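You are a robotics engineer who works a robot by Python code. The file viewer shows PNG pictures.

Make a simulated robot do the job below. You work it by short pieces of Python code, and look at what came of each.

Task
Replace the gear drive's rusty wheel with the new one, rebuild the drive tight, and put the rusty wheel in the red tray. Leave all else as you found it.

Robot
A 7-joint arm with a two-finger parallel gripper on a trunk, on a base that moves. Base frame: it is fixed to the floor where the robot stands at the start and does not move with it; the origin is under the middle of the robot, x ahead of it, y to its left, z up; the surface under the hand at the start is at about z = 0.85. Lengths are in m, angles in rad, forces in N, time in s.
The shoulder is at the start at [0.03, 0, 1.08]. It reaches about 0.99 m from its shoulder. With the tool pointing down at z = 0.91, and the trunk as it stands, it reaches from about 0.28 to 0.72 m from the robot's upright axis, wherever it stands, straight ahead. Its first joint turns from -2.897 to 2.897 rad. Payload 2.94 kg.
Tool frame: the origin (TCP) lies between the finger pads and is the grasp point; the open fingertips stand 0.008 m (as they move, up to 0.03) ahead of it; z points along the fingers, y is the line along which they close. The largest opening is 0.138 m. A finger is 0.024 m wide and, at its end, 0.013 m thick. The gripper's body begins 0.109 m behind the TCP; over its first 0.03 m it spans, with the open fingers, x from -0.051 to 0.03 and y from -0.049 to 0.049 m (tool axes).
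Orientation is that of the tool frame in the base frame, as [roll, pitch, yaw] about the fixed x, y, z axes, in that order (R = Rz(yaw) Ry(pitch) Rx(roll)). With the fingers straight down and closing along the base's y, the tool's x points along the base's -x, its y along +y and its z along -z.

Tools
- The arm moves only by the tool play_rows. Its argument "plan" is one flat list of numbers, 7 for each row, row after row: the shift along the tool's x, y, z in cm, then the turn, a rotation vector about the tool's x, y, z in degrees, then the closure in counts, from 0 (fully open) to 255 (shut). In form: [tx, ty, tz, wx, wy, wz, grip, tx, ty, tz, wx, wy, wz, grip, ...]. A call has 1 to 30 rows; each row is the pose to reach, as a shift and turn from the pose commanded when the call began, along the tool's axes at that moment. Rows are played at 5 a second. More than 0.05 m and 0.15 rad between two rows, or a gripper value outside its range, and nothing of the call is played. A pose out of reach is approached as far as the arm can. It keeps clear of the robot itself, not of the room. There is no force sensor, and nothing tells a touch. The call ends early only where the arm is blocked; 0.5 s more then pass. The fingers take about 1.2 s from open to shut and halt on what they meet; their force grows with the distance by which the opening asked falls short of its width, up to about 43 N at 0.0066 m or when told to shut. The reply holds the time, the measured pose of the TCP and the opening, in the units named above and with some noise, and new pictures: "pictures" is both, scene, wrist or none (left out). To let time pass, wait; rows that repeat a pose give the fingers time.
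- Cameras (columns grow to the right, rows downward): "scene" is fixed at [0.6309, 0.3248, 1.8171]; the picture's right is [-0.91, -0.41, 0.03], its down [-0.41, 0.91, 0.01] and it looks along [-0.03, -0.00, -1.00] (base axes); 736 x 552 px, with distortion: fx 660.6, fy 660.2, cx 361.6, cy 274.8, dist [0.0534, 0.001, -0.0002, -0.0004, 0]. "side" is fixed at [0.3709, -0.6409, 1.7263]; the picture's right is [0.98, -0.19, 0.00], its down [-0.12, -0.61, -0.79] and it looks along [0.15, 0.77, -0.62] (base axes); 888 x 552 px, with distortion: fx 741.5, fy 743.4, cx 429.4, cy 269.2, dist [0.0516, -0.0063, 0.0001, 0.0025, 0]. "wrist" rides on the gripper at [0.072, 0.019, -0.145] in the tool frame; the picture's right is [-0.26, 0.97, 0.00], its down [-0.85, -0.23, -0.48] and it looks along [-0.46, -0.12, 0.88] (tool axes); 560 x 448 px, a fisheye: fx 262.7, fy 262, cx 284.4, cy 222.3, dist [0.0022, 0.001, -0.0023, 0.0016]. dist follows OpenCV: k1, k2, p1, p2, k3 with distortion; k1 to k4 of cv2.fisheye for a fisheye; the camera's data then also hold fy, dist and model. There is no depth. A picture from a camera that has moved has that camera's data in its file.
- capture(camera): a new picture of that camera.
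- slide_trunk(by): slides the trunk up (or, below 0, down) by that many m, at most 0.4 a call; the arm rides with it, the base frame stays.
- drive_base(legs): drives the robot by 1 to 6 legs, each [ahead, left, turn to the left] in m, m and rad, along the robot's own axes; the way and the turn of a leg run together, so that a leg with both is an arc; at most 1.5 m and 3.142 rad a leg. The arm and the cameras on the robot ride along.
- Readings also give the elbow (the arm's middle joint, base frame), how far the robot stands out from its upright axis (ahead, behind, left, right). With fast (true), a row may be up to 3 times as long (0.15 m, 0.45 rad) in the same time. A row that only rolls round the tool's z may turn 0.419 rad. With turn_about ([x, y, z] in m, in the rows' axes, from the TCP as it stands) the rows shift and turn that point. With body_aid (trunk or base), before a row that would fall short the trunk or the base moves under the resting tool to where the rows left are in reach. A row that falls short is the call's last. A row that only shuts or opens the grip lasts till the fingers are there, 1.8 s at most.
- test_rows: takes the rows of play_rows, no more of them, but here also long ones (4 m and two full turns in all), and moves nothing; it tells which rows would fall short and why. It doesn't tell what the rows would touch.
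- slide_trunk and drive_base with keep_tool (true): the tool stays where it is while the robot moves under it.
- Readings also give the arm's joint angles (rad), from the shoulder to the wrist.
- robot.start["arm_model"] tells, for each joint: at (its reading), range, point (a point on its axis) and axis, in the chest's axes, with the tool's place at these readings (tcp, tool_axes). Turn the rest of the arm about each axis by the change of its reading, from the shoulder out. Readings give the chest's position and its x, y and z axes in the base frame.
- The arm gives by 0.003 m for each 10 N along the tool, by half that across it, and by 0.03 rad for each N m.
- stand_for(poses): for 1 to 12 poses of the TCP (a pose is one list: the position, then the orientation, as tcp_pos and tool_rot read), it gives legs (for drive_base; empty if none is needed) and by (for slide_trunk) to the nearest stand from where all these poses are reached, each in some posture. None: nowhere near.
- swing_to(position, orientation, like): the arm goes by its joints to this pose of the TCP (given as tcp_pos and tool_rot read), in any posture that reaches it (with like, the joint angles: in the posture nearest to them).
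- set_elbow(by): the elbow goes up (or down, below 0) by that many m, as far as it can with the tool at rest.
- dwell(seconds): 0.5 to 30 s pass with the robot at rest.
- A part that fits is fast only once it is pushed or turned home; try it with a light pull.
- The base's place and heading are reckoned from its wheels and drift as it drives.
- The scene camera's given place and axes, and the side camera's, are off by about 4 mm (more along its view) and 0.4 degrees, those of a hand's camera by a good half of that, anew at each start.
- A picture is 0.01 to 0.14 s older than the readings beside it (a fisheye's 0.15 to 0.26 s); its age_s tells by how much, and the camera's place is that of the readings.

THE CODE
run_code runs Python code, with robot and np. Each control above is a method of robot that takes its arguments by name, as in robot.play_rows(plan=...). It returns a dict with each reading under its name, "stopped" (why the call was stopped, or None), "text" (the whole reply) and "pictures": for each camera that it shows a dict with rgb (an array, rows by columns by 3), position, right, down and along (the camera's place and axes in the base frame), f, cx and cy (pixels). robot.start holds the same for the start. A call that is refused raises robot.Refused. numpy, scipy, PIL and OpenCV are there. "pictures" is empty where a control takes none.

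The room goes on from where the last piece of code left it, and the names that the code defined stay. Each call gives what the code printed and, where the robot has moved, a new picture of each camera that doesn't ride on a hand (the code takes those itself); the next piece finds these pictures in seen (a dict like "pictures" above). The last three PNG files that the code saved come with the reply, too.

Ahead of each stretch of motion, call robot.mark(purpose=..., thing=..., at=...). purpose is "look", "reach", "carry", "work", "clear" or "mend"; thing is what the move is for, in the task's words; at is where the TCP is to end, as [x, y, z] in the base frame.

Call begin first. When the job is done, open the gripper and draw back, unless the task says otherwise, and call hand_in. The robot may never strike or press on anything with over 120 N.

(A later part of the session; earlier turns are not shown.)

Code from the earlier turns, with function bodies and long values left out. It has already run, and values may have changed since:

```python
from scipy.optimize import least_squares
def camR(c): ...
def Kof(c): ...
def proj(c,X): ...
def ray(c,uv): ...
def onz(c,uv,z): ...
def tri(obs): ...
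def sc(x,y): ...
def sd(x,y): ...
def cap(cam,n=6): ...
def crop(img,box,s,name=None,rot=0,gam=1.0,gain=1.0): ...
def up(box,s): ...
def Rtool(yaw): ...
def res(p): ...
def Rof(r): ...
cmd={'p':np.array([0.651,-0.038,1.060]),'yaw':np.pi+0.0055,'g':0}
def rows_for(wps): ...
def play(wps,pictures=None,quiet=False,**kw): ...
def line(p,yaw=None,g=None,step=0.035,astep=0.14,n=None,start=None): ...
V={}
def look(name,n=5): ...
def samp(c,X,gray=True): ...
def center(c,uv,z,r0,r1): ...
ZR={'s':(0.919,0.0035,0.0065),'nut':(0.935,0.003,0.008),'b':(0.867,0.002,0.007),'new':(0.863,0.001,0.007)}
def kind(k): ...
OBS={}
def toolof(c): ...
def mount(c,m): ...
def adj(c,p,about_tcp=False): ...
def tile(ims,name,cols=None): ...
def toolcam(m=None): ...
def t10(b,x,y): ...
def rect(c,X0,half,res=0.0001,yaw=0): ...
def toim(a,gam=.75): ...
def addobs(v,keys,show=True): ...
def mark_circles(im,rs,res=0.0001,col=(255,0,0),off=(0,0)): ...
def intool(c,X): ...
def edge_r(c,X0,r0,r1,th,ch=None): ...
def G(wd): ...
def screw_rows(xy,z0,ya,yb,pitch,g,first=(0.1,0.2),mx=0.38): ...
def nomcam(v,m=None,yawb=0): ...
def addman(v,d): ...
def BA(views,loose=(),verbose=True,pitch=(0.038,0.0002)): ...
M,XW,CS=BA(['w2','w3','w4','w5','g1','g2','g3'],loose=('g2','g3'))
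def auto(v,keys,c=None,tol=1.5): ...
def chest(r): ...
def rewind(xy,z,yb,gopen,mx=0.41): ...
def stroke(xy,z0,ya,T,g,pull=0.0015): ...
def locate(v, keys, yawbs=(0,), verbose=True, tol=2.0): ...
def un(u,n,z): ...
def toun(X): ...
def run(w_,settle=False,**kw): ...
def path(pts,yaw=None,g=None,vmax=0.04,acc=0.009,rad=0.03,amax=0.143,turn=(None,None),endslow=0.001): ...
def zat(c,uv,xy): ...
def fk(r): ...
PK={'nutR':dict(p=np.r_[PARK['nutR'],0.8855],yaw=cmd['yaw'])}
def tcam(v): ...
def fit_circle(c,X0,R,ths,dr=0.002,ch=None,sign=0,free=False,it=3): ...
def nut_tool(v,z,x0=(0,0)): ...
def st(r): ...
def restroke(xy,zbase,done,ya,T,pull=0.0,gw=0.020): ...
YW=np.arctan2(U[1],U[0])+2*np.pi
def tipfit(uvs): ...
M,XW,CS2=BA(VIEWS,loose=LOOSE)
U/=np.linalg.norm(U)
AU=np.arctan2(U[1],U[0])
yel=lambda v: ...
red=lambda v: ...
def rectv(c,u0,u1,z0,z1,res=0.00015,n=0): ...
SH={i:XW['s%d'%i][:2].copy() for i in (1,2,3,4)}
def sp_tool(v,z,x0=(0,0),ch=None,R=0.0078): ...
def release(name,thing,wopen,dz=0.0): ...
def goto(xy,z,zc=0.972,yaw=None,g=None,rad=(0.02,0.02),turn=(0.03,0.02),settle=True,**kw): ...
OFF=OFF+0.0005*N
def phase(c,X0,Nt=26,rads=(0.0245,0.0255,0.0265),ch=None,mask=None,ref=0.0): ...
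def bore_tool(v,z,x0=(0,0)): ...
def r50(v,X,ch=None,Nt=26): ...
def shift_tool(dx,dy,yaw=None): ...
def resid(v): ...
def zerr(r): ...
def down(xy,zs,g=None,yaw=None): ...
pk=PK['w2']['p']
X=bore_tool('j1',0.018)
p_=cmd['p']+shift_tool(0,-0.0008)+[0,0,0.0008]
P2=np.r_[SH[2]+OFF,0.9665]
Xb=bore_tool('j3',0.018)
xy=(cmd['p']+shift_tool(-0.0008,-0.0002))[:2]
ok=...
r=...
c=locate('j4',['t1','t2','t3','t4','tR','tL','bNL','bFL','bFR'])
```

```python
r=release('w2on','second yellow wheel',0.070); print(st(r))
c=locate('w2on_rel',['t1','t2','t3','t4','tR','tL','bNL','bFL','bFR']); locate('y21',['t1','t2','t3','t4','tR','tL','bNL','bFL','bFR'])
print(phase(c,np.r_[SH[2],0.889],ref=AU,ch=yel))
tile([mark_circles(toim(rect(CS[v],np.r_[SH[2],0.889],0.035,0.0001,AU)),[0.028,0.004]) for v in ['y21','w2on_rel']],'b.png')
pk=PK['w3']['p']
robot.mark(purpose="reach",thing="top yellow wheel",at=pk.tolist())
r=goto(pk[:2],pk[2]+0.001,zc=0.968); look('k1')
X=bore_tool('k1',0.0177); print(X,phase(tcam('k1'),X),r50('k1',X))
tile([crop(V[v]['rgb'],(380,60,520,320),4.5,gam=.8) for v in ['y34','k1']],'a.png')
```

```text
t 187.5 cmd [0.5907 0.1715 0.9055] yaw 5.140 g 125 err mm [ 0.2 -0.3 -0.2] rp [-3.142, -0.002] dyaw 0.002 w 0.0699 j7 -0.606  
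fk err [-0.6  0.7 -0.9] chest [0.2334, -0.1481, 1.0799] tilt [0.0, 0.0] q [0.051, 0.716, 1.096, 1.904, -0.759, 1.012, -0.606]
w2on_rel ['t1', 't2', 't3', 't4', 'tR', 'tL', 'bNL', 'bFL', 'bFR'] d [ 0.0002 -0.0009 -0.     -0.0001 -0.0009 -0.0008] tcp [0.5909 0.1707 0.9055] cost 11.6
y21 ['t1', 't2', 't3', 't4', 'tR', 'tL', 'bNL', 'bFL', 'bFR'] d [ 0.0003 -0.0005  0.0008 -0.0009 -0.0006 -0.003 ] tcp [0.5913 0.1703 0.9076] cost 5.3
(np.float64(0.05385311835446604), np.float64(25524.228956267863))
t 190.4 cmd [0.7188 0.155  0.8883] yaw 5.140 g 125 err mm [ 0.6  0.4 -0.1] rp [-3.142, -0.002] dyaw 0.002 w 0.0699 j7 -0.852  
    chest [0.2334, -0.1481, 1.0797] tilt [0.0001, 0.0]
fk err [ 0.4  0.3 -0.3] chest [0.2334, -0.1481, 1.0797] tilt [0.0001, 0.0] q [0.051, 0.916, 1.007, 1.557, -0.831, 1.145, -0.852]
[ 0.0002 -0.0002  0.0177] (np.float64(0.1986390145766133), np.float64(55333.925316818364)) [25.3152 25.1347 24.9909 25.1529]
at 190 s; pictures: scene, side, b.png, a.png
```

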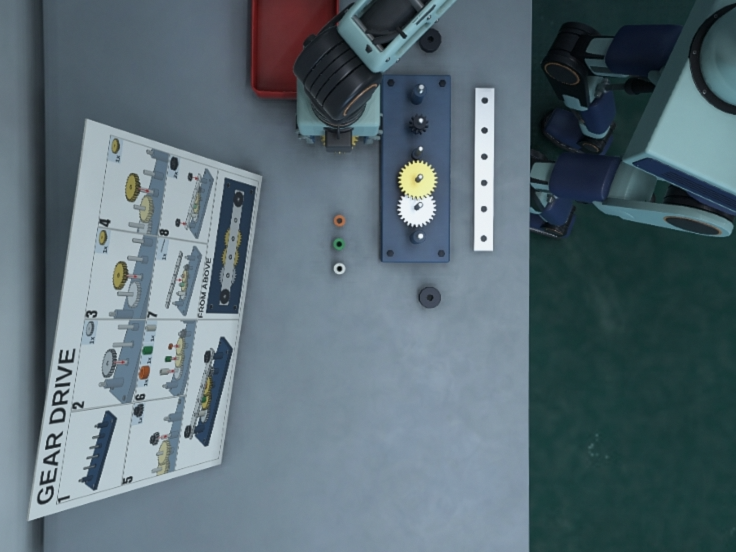

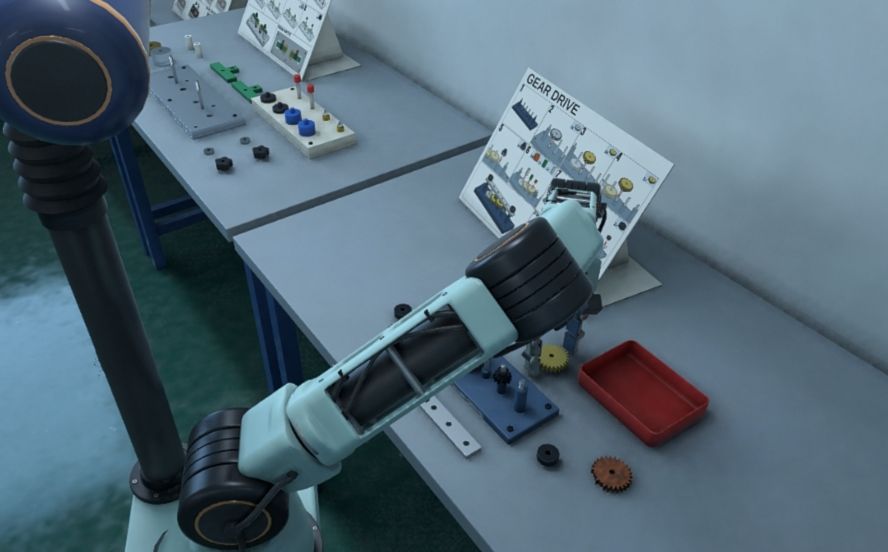

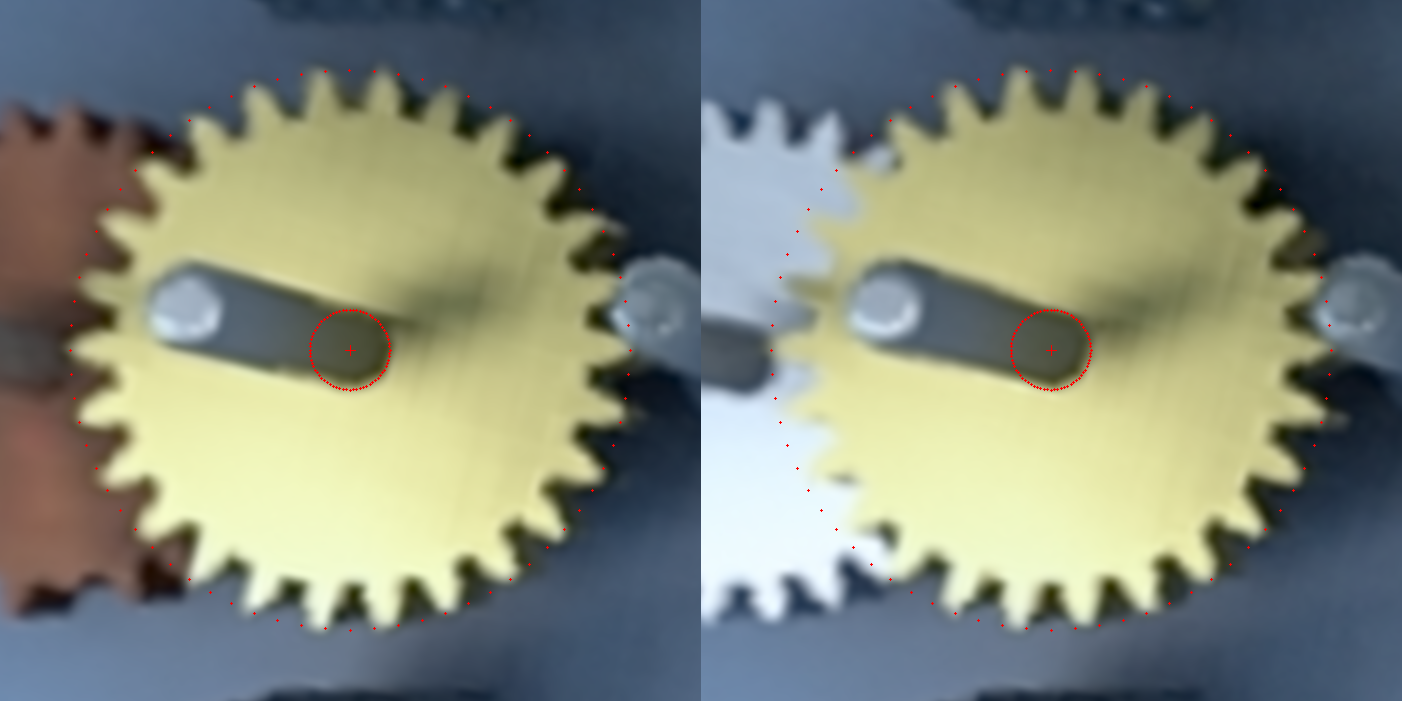

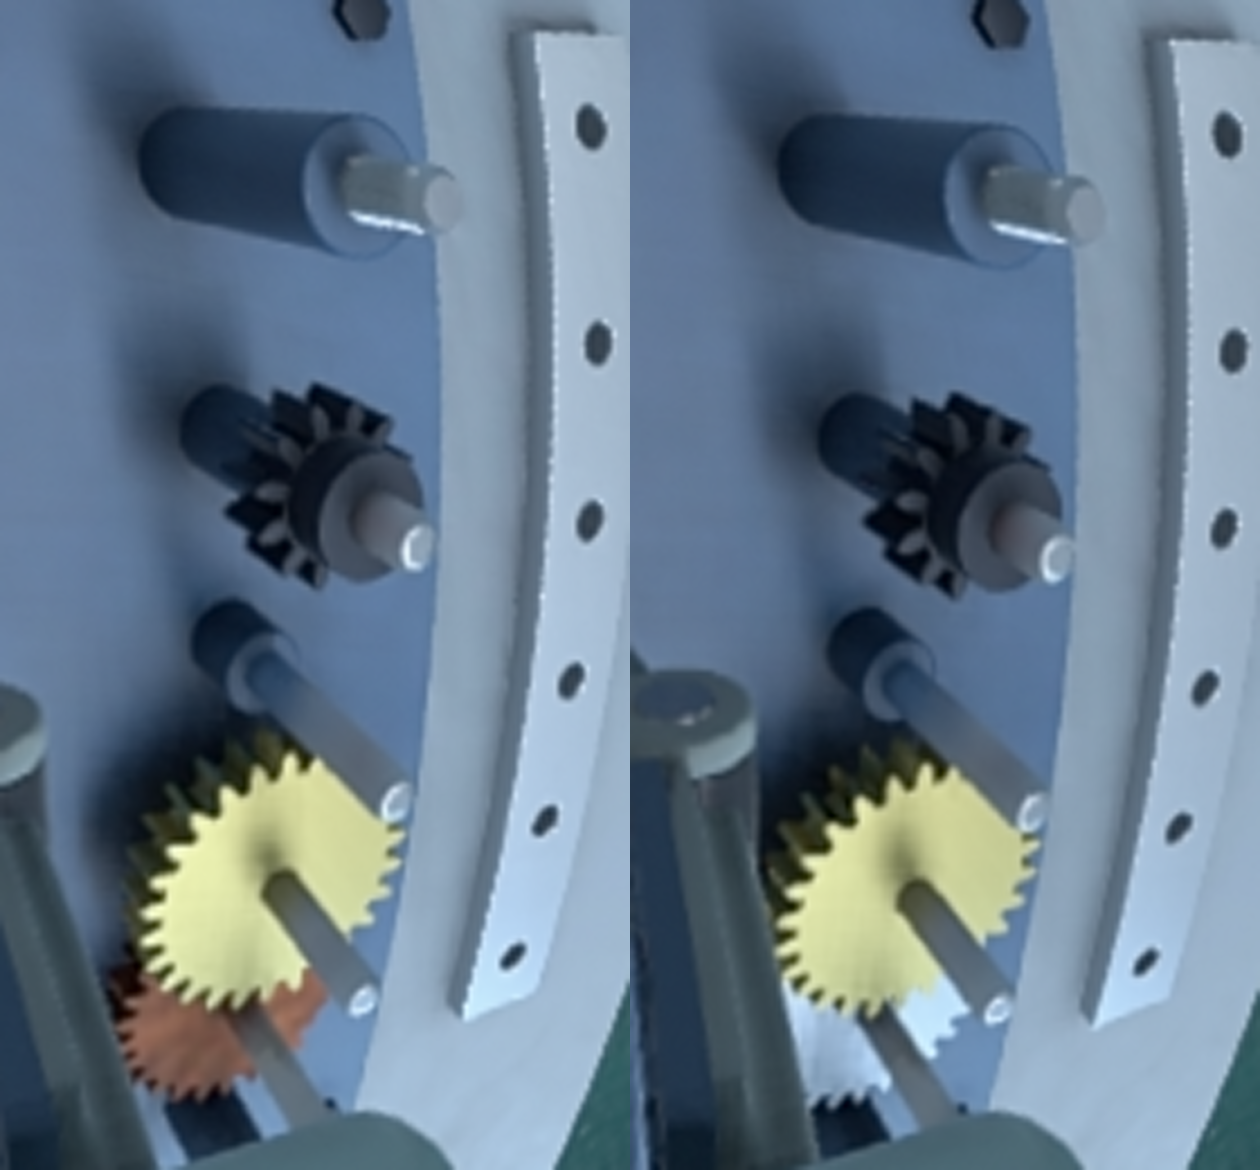

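```python
r=play([(cmd['p'],YW,G(0.049))]); print(st(r))
assert 0.054<r['gripper_width']<0.057
P3=np.r_[SH[3]+OFF-0.0005*U,0.9665]
robot.mark(purpose="carry",thing="top yellow wheel, onto shaft 3",at=[*P3[:2],0.918])
r=goto(P3[:2],P3[2],zc=0.982,rad=(0.035,0.012)); look('k2')
Xb=bore_tool('k2',0.0177); print(Xb,phase(tcam('k2'),Xb),r50('k2',Xb))
for v,ks,z in [('y32',['t1','t2','t3','t4','tR','bNL','bFL','bFR','bNR'],0.900),('y33',['t1','t4','tR','tL','bFL','bNL','bFR','bNR'],0.921),('k2',['t1','t4','tR','tL','bFL','bNL','bFR','bNR'],0.921)]:
    c=locate(v,ks); print(resid(v)); print('  shaft in tool',intool(c,np.r_[SH[3],z]))
    print('  pinion',phase(c,np.r_[SH[4],0.900],Nt=12,rads=(0.011,0.012,0.013),ref=AU))
crop(V['k2']['rgb'],(160,0,400,340),3.5,'a.png',gam=.8)
```

```text
t 191.5 cmd [0.7188 0.155  0.8883] yaw 5.140 g 164 err mm [0.4 0.3 0.2] rp [-3.14, -0.002] dyaw 0.002 w 0.0553 j7 -0.85  
fk err [ 0.5  0.7 -0.3] chest [0.2334, -0.1481, 1.0797] tilt [0.0, 0.0] q [0.052, 0.915, 1.007, 1.559, -0.831, 1.141, -0.85]
t 194.1 cmd [0.6063 0.1367 0.9665] yaw 5.140 g 164 err mm [ 0.5  0.6 -0.6] rp [-3.142, -0.002] dyaw 0.001 w 0.0553 j7 -0.75  
    chest [0.2335, -0.148, 1.0793] tilt [0.0001, 0.0001]
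fk err [-0.4  0.9 -1.2] chest [0.2335, -0.148, 1.0793] tilt [0.0001, 0.0001] q [0.23, 0.616, 1.222, 1.883, -0.651, 1.119, -0.75]
[ 0.0002 -0.0001  0.0177] (np.float64(0.3480145004319428), np.float64(52593.16714159428)) [25.1809 24.9463 25.1308 25.1059]
y32 ['t1', 't2', 't3', 't4', 'tR', 'bNL', 'bFL', 'bFR', 'bNR'] d [ 0.     -0.0002 -0.0001  0.0007  0.0003 -0.0044] tcp [0.6069 0.1362 0.9177] cost 3.7
{'t1': [-0.0, 0.1], 't2': [-0.3, -0.1], 't3': [0.1, 0.2], 't4': [-0.3, -0.1], 'tR': [0.4, -0.2], 'bNL': [0.0, -0.0], 'bFL': [0.3, -0.1], 'bFR': [-0.1, 0.1], 'bNR': [0.0, 0.1]}
  shaft in tool [0.0001 0.0004 0.0177]
  pinion (np.float64(-0.6484474644269039), np.float64(9111.91651289969))
y33 ['t1', 't4', 'tR', 'bNL', 'bFR', 'bNR'] d [-0.0006 -0.0004 -0.0023  0.002  -0.0003 -0.0033] tcp [0.6063 0.1359 0.9695] cost 1.7
{'t1': [0.0, 0.1], 't4': [0.3, -0.1], 'tR': [-0.2, -0.1], 'bNL': [-0.1, -0.0], 'bFR': [0.0, 0.0], 'bNR': [-0.0, 0.2]}
  shaft in tool [ 0.0002 -0.0002  0.0485]
  pinion (np.float64(1.0308728249709704), np.float64(9815.484585551972))
k2 ['t1', 't4', 'tR', 'tL', 'bFL', 'bNL', 'bFR', 'bNR'] d [ 0.0005  0.0001  0.0001 -0.0013 -0.0001 -0.0024] tcp [0.6068 0.1368 0.9666] cost 10.4
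{'t1': [0.1, 0.2], 't4': [0.9, 0.5], 'tR': [-0.2, -0.3], 'tL': [-0.6, -0.9], 'bFL': [0.1, 0.0], 'bNL': [-0.0, 0.1], 'bFR': [0.1, -0.1], 'bNR': [-0.1, 0.1]}
  shaft in tool [0.0006 0.0005 0.0456]
  pinion (np.float64(0.9126220959851076), np.float64(11758.140261172148))
at 194 s; pictures: scene, side, a.png
```

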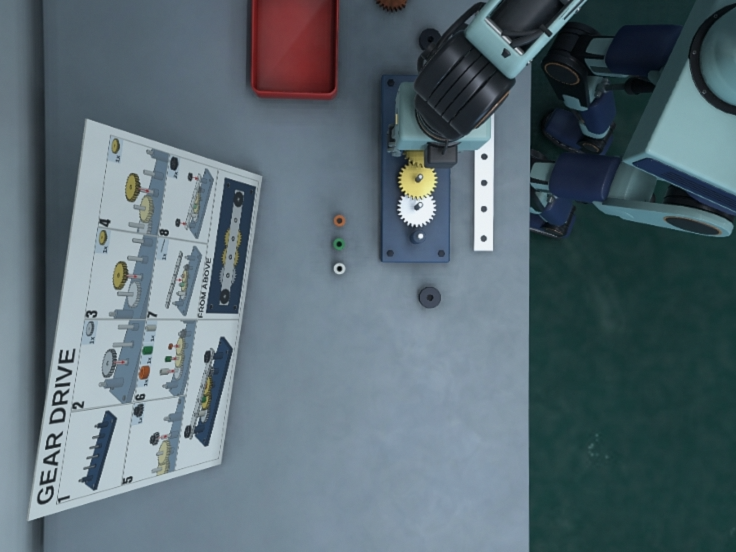

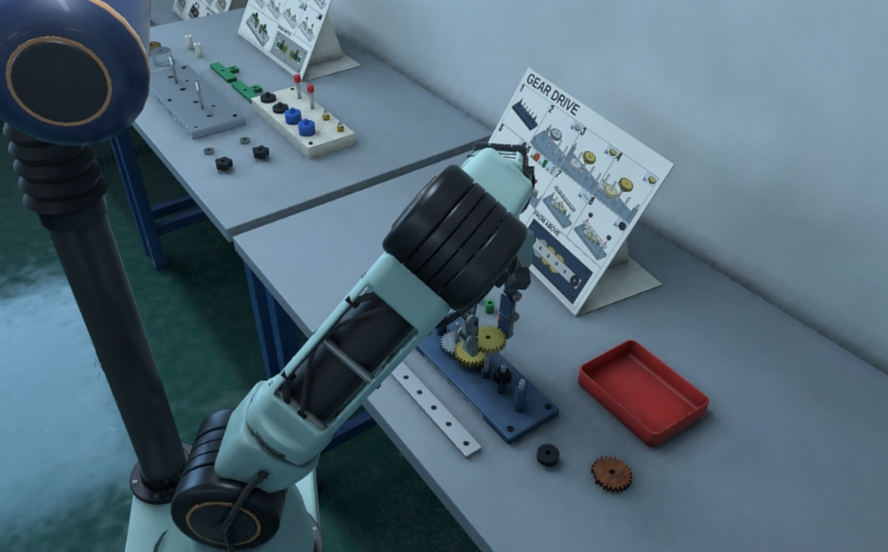

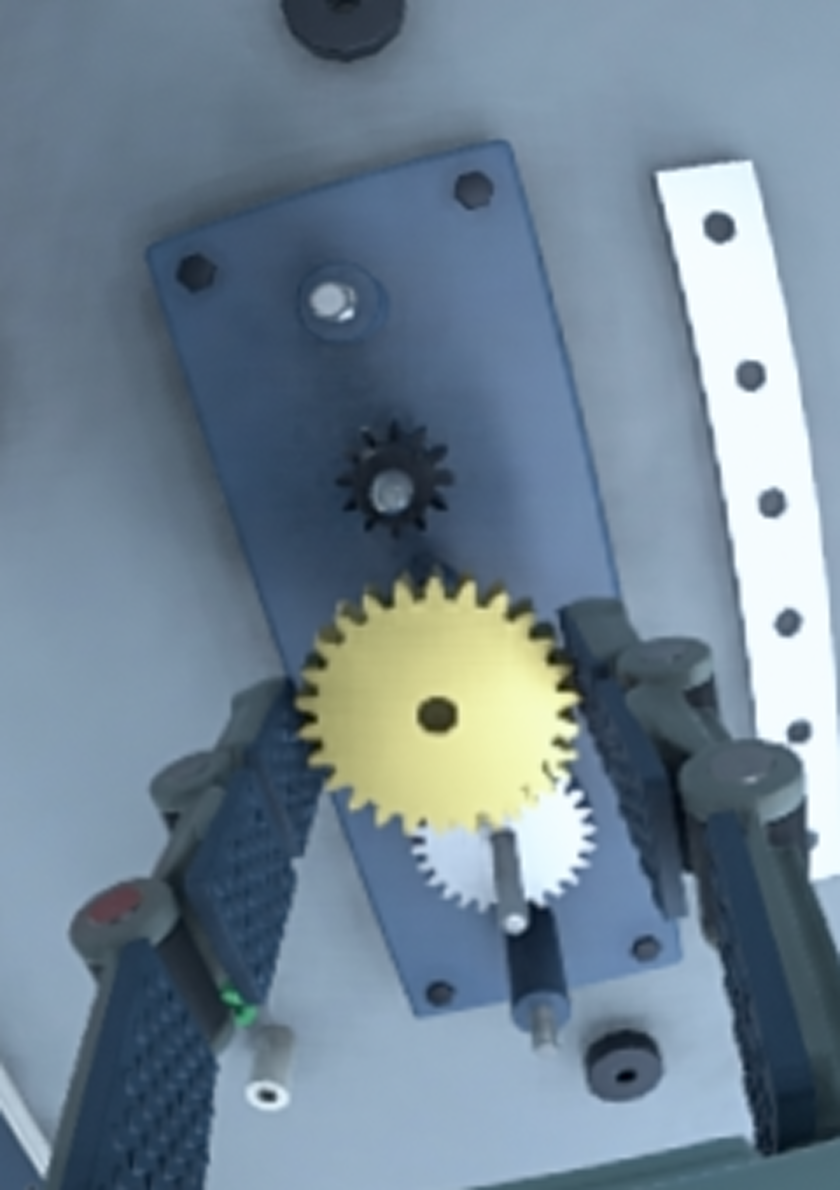

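```python
xy=(cmd['p']+shift_tool(0.0005,0.0005))[:2]
r=down(xy,[0.963,0.9595,0.956,0.953])
ok=zerr(r)<0.0012
if ok:
    r=down(xy,[0.948,0.940,0.933,0.929,0.926,0.924]); ok=zerr(r)<0.0018
if ok:
    r=down(xy,[0.921,0.919,0.9175])
look('k3')
c=locate('k3',['t1','t2','t3','t4','tR','bNL','bFL','bFR','bNR'])
tile([crop(V[v]['rgb'],(225,115,345,285),6,gam=.8) for v in ['y32','k3']],'b.png')
```

```text
t 195.3 cmd [0.6061 0.136  0.953 ] yaw 5.140 g 164 err mm [-0.4  0.2 -1. ] rp [-3.136, -0.002] dyaw 0.001 w 0.0553 j7 -0.737  
fk err [-0.4  0.9 -0.2] chest [0.2337, -0.148, 1.0793] tilt [0.0004, 0.0001] q [0.222, 0.625, 1.203, 1.906, -0.67, 1.084, -0.737] zerr -0.6
t 196.9 cmd [0.6061 0.136  0.924 ] yaw 5.140 g 164 err mm [ 0.4  0.8 -0.4] rp [-3.141, -0.004] dyaw 0.001 w 0.0553 j7 -0.705  
fk err [ 0.5  0.5 -1. ] chest [0.2336, -0.1482, 1.0793] tilt [0.0003, 0.0] q [0.178, 0.665, 1.141, 1.929, -0.717, 1.031, -0.705] zerr -0.7
t 197.8 cmd [0.6061 0.136  0.9175] yaw 5.140 g 164 err mm [ 1.2 -0.3  0.4] rp [-3.139, -0.002] dyaw 0.001 w 0.0553 j7 -0.688  
fk err [0.5 0.3 0.5] chest [0.2335, -0.1482, 1.0793] tilt [0.0001, -0.0001] q [0.183, 0.682, 1.148, 1.936, -0.74, 1.026, -0.688] zerr 0.4
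k3 ['t1', 't2', 't3', 't4', 'tR', 'bNL', 'bFL', 'bFR', 'bNR'] d [ 0.0006 -0.0004  0.0021 -0.     -0.0021 -0.0022] tcp [0.6067 0.1356 0.9196] cost 3.1
at 198 s; pictures: scene, side, b.png
```

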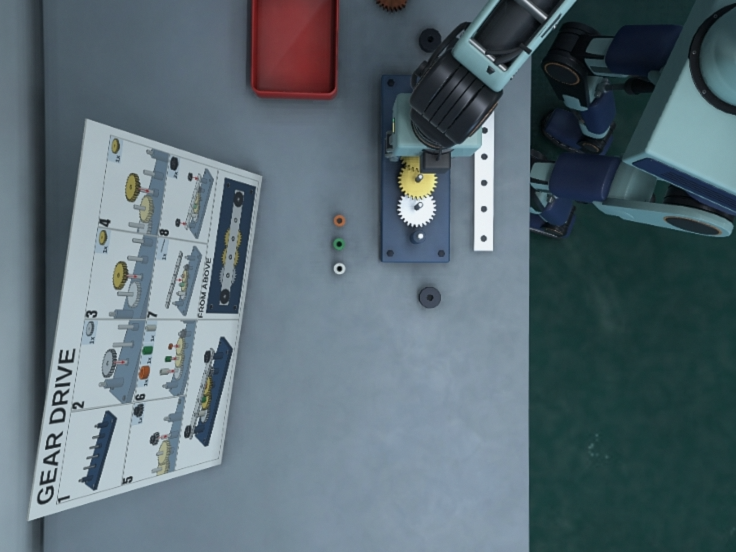

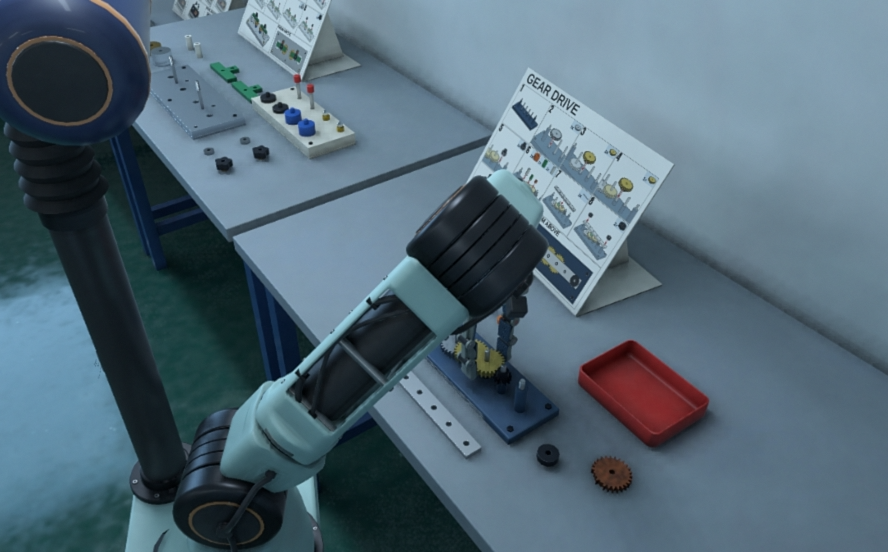

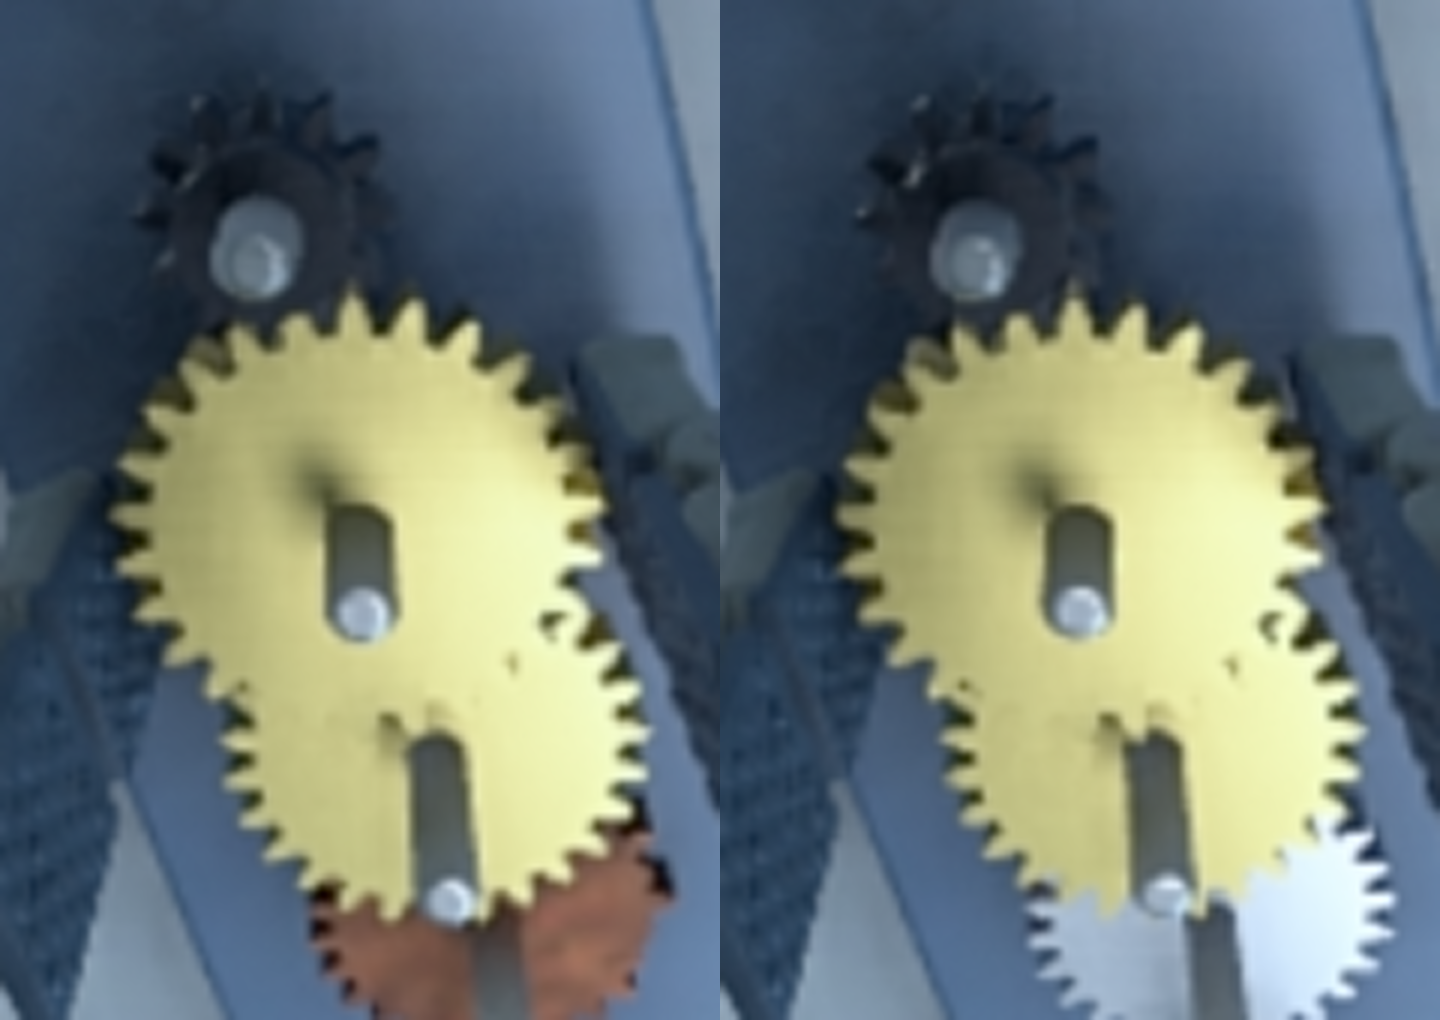

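```python
r=release('w3on','top yellow wheel',0.070); print(st(r))
c=locate('w3on_rel',['t1','t2','t3','t4','tR','bNL','bFL','bFR','bNR']); locate('y31',['t1','t2','t3','t4','tR','bNL','bFL','bFR','bNR'])
tile([mark_circles(toim(rect(CS[v],np.r_[SH[3],0.900],0.035,0.0001,AU)),[0.028,0.004]) for v in ['y31','w3on_rel']],'b.png')
pk=PK['white']['p']
robot.mark(purpose="reach",thing="white spacer",at=pk.tolist())
r=goto(pk[:2],pk[2]+0.0007,zc=0.968,g=G(0.032),turn=(0.04,0.06)); look('l1')
def sp_bore(v,z,x0=(0,0)):
    c=tcam(v); uv=proj(c,[*x0,z])[0]; uv,dd=center(c,uv,z,0.002,0.006); return onz(c,uv,z)[0]
for v,z in [('wh3',0.0145),('white_rel',0.0145),('l1',0.0145),('gr3',0.0215),('green_rel',0.0215),('o3',0.0215),('orange_rel',0.0215)]: print(v,sp_bore(v,z))
tile([crop(V[v]['rgb'],(245,160,325,230),8,gam=.7) for v in ['white_rel','l1']],'a.png')
```

```text
t 198.6 cmd [0.6061 0.136  0.9175] yaw 5.140 g 125 err mm [-1.1  0.  -0.5] rp [-3.139, -0.002] dyaw 0.001 w 0.0696 j7 -0.686  
fk err [0.5 0.3 0. ] chest [0.2334, -0.1481, 1.0793] tilt [0.0, 0.0] q [0.182, 0.682, 1.147, 1.937, -0.742, 1.025, -0.686]
w3on_rel ['t1', 't2', 't3', 't4', 'tR', 'bNL', 'bFL', 'bFR', 'bNR'] d [-0.0008  0.0001  0.0002 -0.001  -0.0008 -0.0013] tcp [0.6053 0.1361 0.9177] cost 1.5
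y31 ['t1', 't2', 't3', 't4', 'tR', 'bNL', 'bFL', 'bFR', 'bNR'] d [-0.0005 -0.0002 -0.     -0.0002 -0.0006 -0.0028] tcp [0.606  0.136  0.9178] cost 2.1
t 201.7 cmd [0.639  0.3307 0.8949] yaw 5.140 g 195 err mm [ 0.4 -0.2 -1.9] rp [3.137, -0.001] dyaw -0.000 w 0.0313 j7 -0.632  
    chest [0.2334, -0.1481, 1.0799] tilt [0.0, 0.0]
fk err [-0.7  0.7 -1.2] chest [0.2334, -0.1481, 1.0799] tilt [0.0, 0.0] q [-0.398, 1.03, 0.97, 1.253, -0.833, 1.269, -0.632]
wh3 [ 0.0002 -0.      0.0145]
white_rel [-0.     -0.0001  0.0145]
l1 [ 0.0016 -0.0001  0.0145]
gr3 [ 0.0003 -0.0005  0.0215]
green_rel [ 0.0003 -0.0002  0.0215]
o3 [ 0.001  -0.0001  0.0215]
orange_rel [ 0.0014 -0.      0.0215]
at 202 s; pictures: scene, side, b.png, a.png
```

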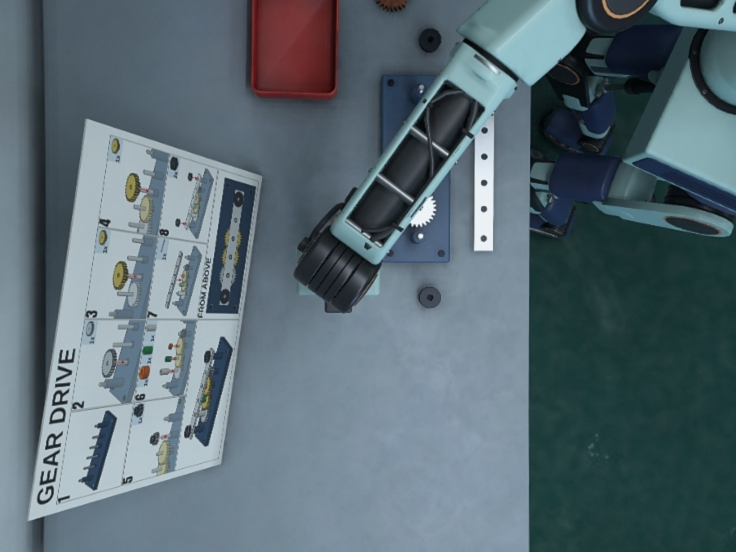

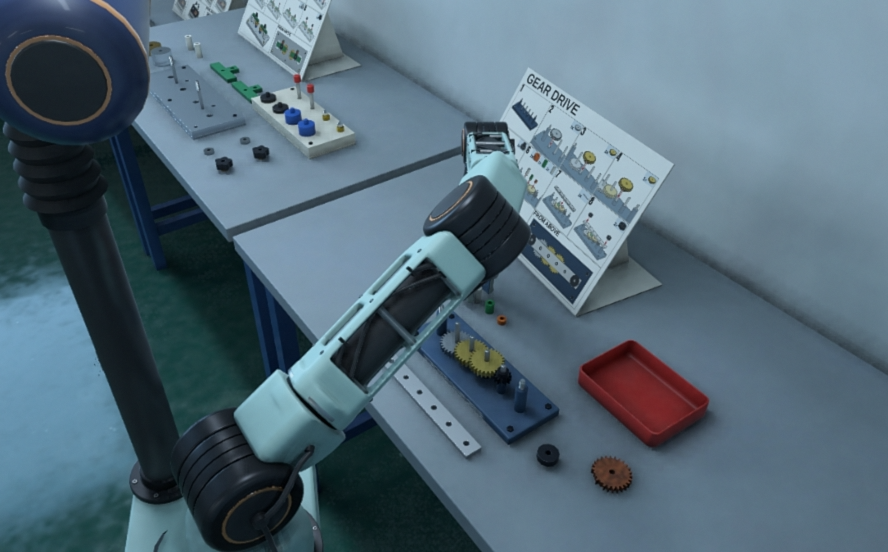

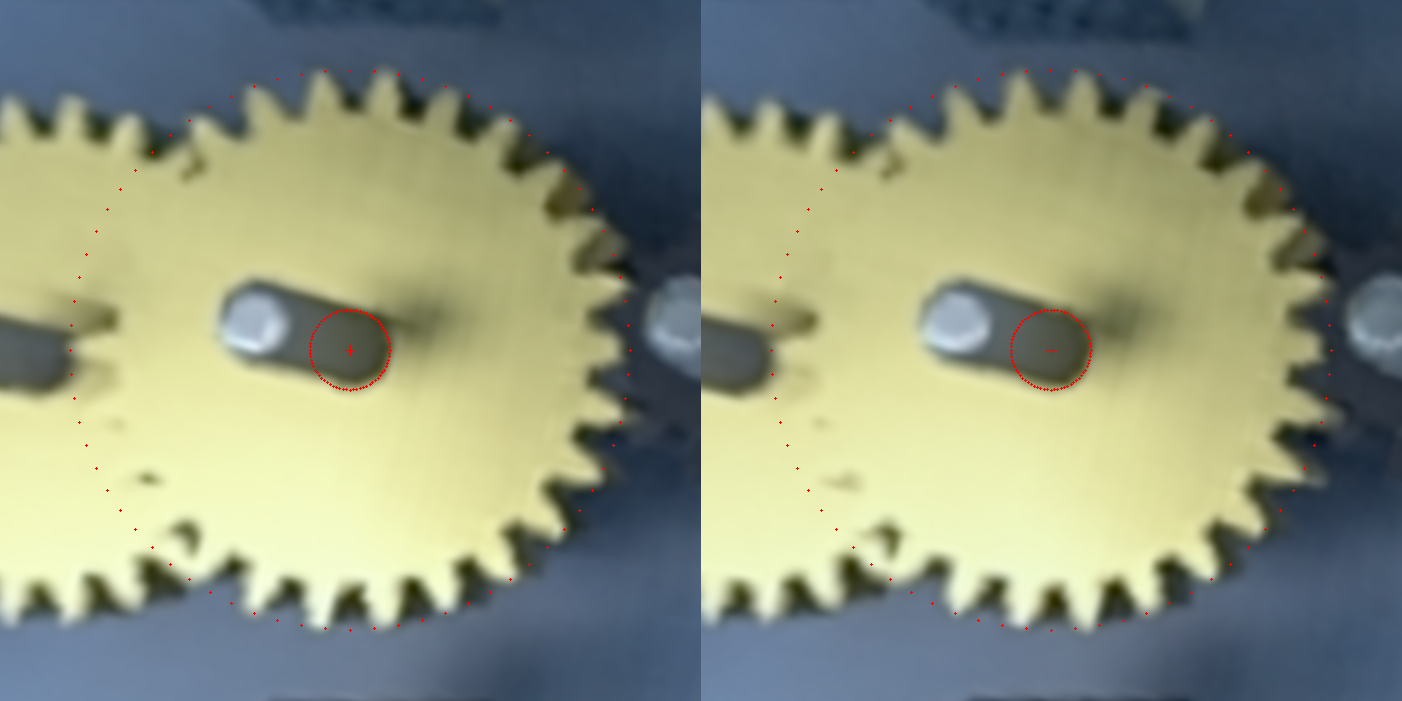

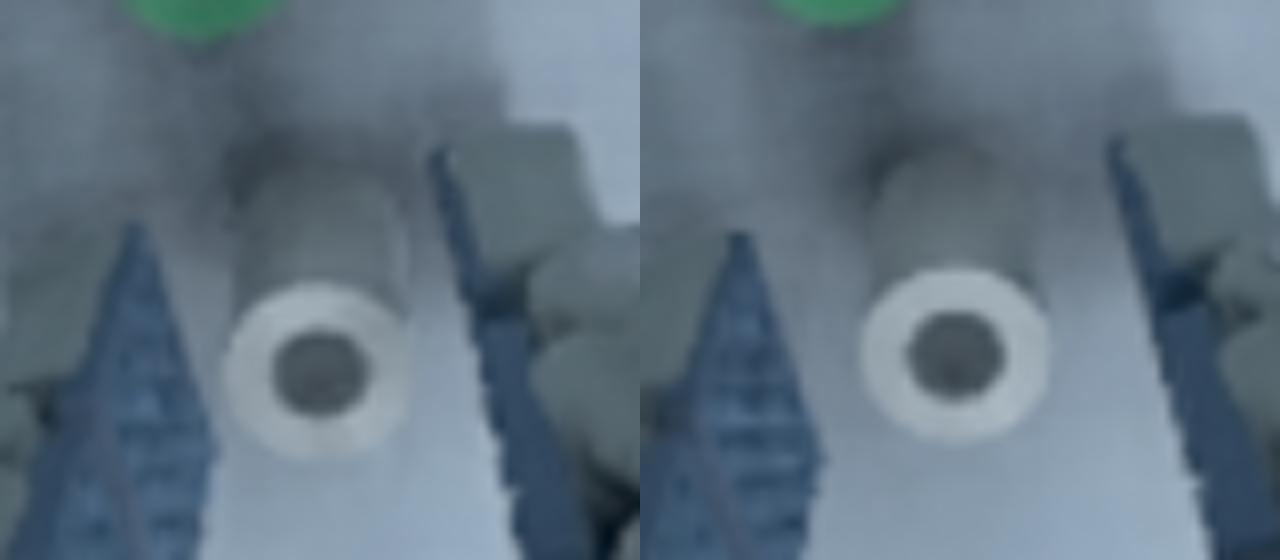

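```python
p_=cmd['p']+shift_tool(0.0013,0)
r=play([(p_,YW,G(0.026)),(p_,YW,G(0.011))]); print(st(r))
assert 0.014<r['gripper_width']<0.018
Pw=np.r_[SH[1]+OFF-0.0003*U,0.974]
robot.mark(purpose="carry",thing="white spacer, onto shaft 1",at=[*Pw[:2],0.924])
r=goto(Pw[:2],Pw[2],zc=0.99,rad=(0.035,0.012)); look('l2')
print(sp_bore('l2',0.015))
for v,ks,z in [('wh2',['t1','t2','t3','t4','tL','bFL'],0.9095),('l2',['t2','t3','t4','tL','bFL','bFR'],0.921)]:
    c=locate(v,ks); print(resid(v)); print('  shaft in tool',intool(c,np.r_[SH[1],z]))
crop(V['l2']['rgb'],(160,0,400,340),3.5,'a.png',gam=.8)
tile([crop(V[v]['rgb'],(255,165,315,225),10,gam=.7) for v in ['wh3','l2']],'b.png')
```

```text
t 202.6 cmd [0.6395 0.3295 0.8949] yaw 5.140 g 234 err mm [-0.7  0.9 -0.4] rp [3.137, -0.001] dyaw -0.000 w 0.0161 j7 -0.634  
fk err [ 0.3  0.2 -0.6] chest [0.2334, -0.1481, 1.0799] tilt [0.0, 0.0] q [-0.394, 1.028, 0.97, 1.255, -0.833, 1.269, -0.634]
t 205.3 cmd [0.575  0.2055 0.974 ] yaw 5.140 g 234 err mm [ 0.6 -0.9  1.6] rp [3.137, -0.001] dyaw -0.000 w 0.0161 j7 -0.623  
    chest [0.2334, -0.1481, 1.0792] tilt [0.0, 0.0]
fk err [ 0.  -0.3  0.2] chest [0.2334, -0.1481, 1.0792] tilt [0.0, 0.0] q [0.007, 0.648, 1.175, 1.778, -0.648, 1.171, -0.623]
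[-0.0014 -0.0002  0.015 ]
wh2 ['t1', 't2', 't3', 't4', 'tL'] d [ 0.0006 -0.0005  0.0002 -0.0008 -0.0006 -0.003 ] tcp [0.5757 0.2047 0.9242] cost 9.1
{'t1': [0.1, 0.3], 't2': [-0.3, 0.7], 't3': [-0.3, -0.4], 't4': [0.5, 0.0], 'tL': [0.1, -1.0]}
  shaft in tool [-0.0005  0.0003  0.0147]
l2 ['t2'] d [ 0.0007 -0.0016 -0.001  -0.0001 -0.0001  0.0007] tcp [0.5757 0.2039 0.973 ] cost 0.4
{'t2': [-0.0, -0.0]}
  shaft in tool [-0.0013 -0.      0.052 ]
at 205 s; pictures: scene, side, a.png, b.png
```

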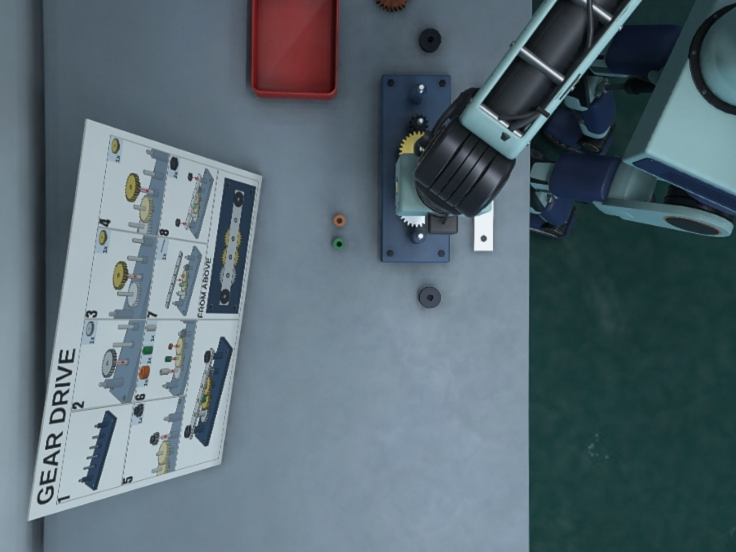

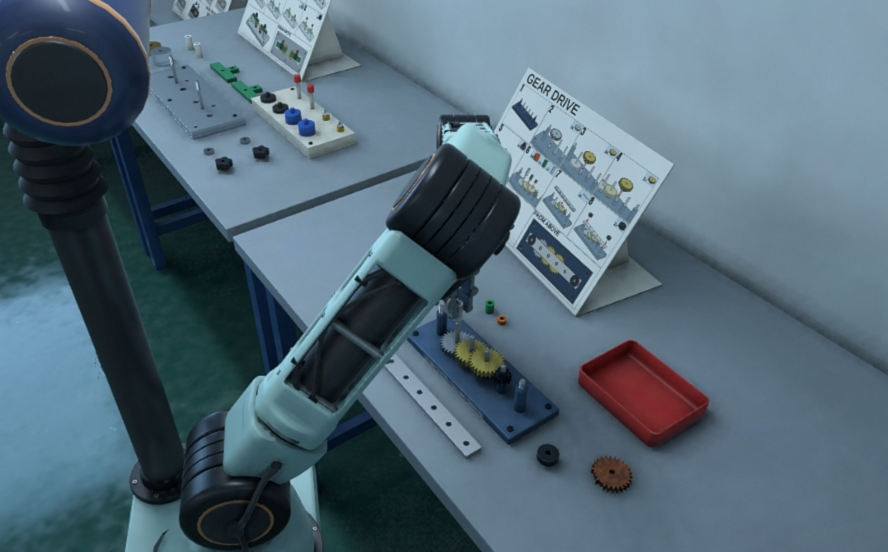

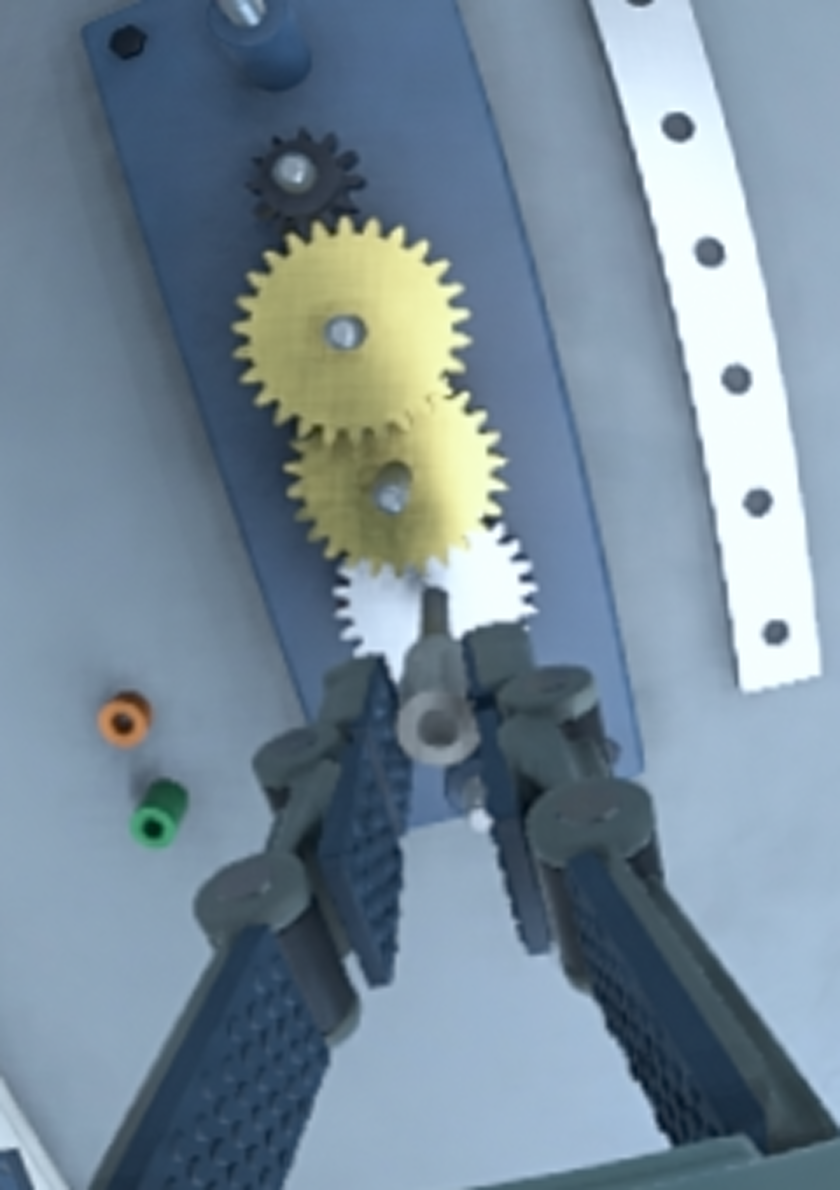

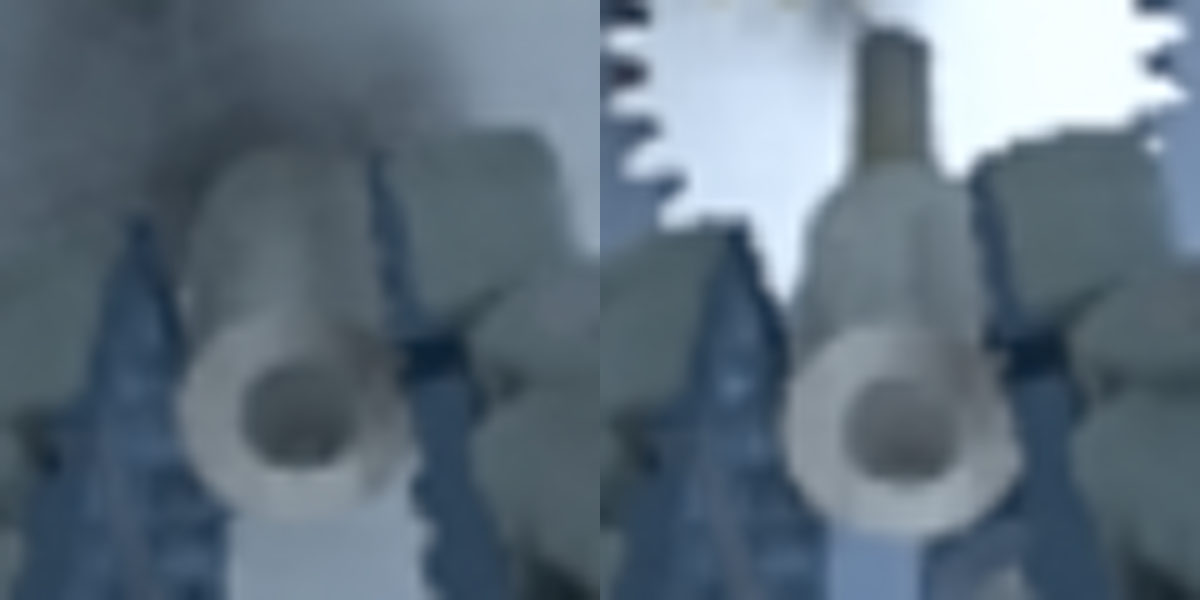

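```python
def locate(v,keys,verbose=True,tol=1.5,seed=None):
    c0=nomcam(v); c=c0; p=np.zeros(6); ob=dict(seed or {})
    def solve(ob,p):
        def res(p):
            c=adj(c0,p,True); return np.r_[((proj(c,[XW[k] for k in ob])-np.array(list(ob.values())))/0.3).ravel(),p/np.array([.002,.002,.002,.003,.003,.01])]
        return least_squares(res,p,x_scale=1e-3,loss='soft_l1')
    if ob: s=solve(ob,p); p=s.x; c=adj(c0,p,True)
    for it in range(3):
        ob2={}
        for k in keys:
            uv0=proj(c,XW[k])[0]
            if not(5<uv0[0]<555 and 5<uv0[1]<443): continue
            z,r0,r1=ZR[kind(k)]; uv,dd=center(c,uv0,XW[k][2],r0,r1)
            if np.abs(dd).max()<(2.5 if it==0 else tol): ob2[k]=uv
        if not ob2: break
        ob=ob2; s=solve(ob,p); p=s.x; c=adj(c0,p,True)
    CS[v]=c; OBS[v]=ob
    if verbose: print(v,'d',p,'tcp',c['pt'],resid(v))
    return c
f35=up((160,0),3.5)
c=locate('l2',['t2','t3','t4','tL','bFR'],seed={'t4':f35(291,171),'t3':f35(342,332),'t2':f35(390,495),'bFR':f35(127,42),'tL':f35(479,820)})
print('shaft in tool',intool(c,np.r_[SH[1],0.921]))
for z in (0.0140,0.015): print(sp_bore('l2',z,(-.001,0)))
tile([mark_circles(toim(rect(c,np.r_[SH[i],z],0.033,0.0001,AU)),[0.028,0.004]) for i,z in [(1,0.878),(2,0.889),(3,0.900)]],'a.png')
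```

```text
l2 d [ 0.0005 -0.0022  0.0006 -0.0011  0.0006 -0.0021] tcp [0.5756 0.2033 0.9746] {'t2': [-0.4, 0.3], 't3': [-0.5, -0.2], 't4': [0.1, 0.1], 'tL': [1.0, -0.1], 'bFR': [0.2, -0.2]}
shaft in tool [-0.0017 -0.0004  0.0536]
[-0.0009 -0.0001  0.014 ]
[-0.0014 -0.0002  0.015 ]
at 205 s; pictures: a.png
```

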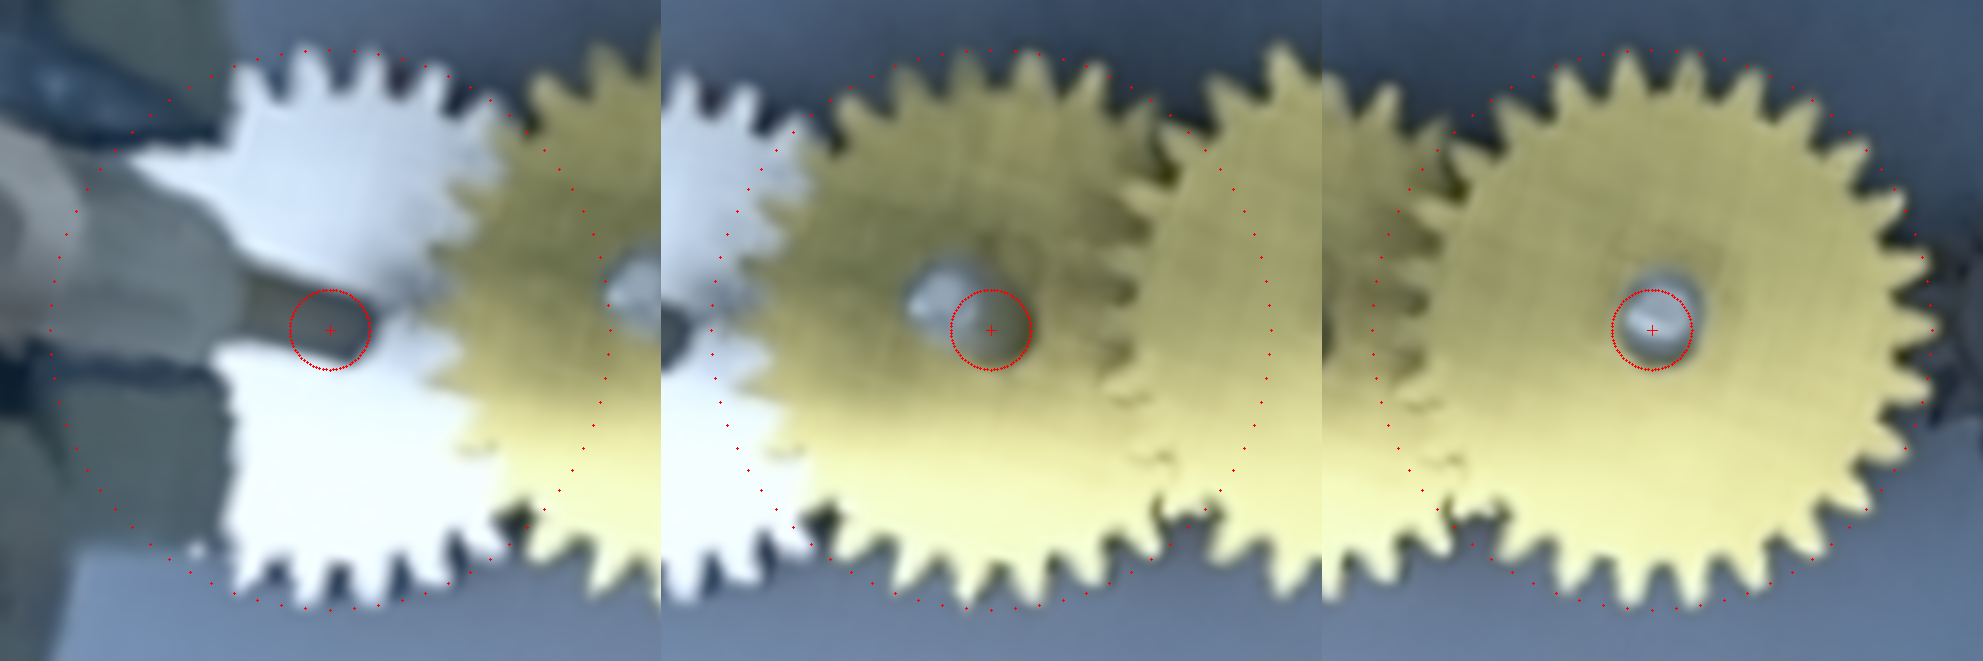

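```python
xy=(cmd['p']+shift_tool(0,-0.0003))[:2]
r=down(xy,[0.972,0.9708,0.9705]); look('l3')
seed={k:uv for k,uv in OBS['l2'].items()}
c=locate('l3',['t2','t3','t4','tL','bFR'],seed=seed)
print('shaft in tool',intool(c,np.r_[SH[1],0.921]),sp_bore('l3',0.0145,(-.001,0)))
tile([mark_circles(toim(rect(c,np.r_[SH[i],z],0.033,0.0001,AU)),[0.028,0.004]) for i,z in [(1,0.878),(2,0.889),(3,0.900)]],'a.png')
tile([crop(V[v]['rgb'],(255,155,315,225),10,gam=.7) for v in ['l2','l3']],'b.png')
```

```text
t 206.0 cmd [0.5753 0.2056 0.9705] yaw 5.140 g 234 err mm [ 0.1 -0.   0.9] rp [3.139, -0.001] dyaw -0.000 w 0.0161 j7 -0.618  
fk err [0.  0.3 0.4] chest [0.2333, -0.1482, 1.0792] tilt [0.0, -0.0001] q [0.003, 0.651, 1.169, 1.782, -0.653, 1.161, -0.618] zerr 0.7
l3 d [ 0.0006 -0.0008  0.0007  0.0004  0.0017  0.0006] tcp [0.5759 0.2048 0.9712] {'t2': [-0.4, 0.0], 't3': [-0.5, -0.0], 't4': [0.1, 0.0], 'tL': [1.0, 0.0], 'bFR': [0.3, -0.0]}
shaft in tool [-0.0004  0.0005  0.0502] [-0.0012 -0.0003  0.0145]
at 206 s; pictures: scene, side, a.png, b.png
```

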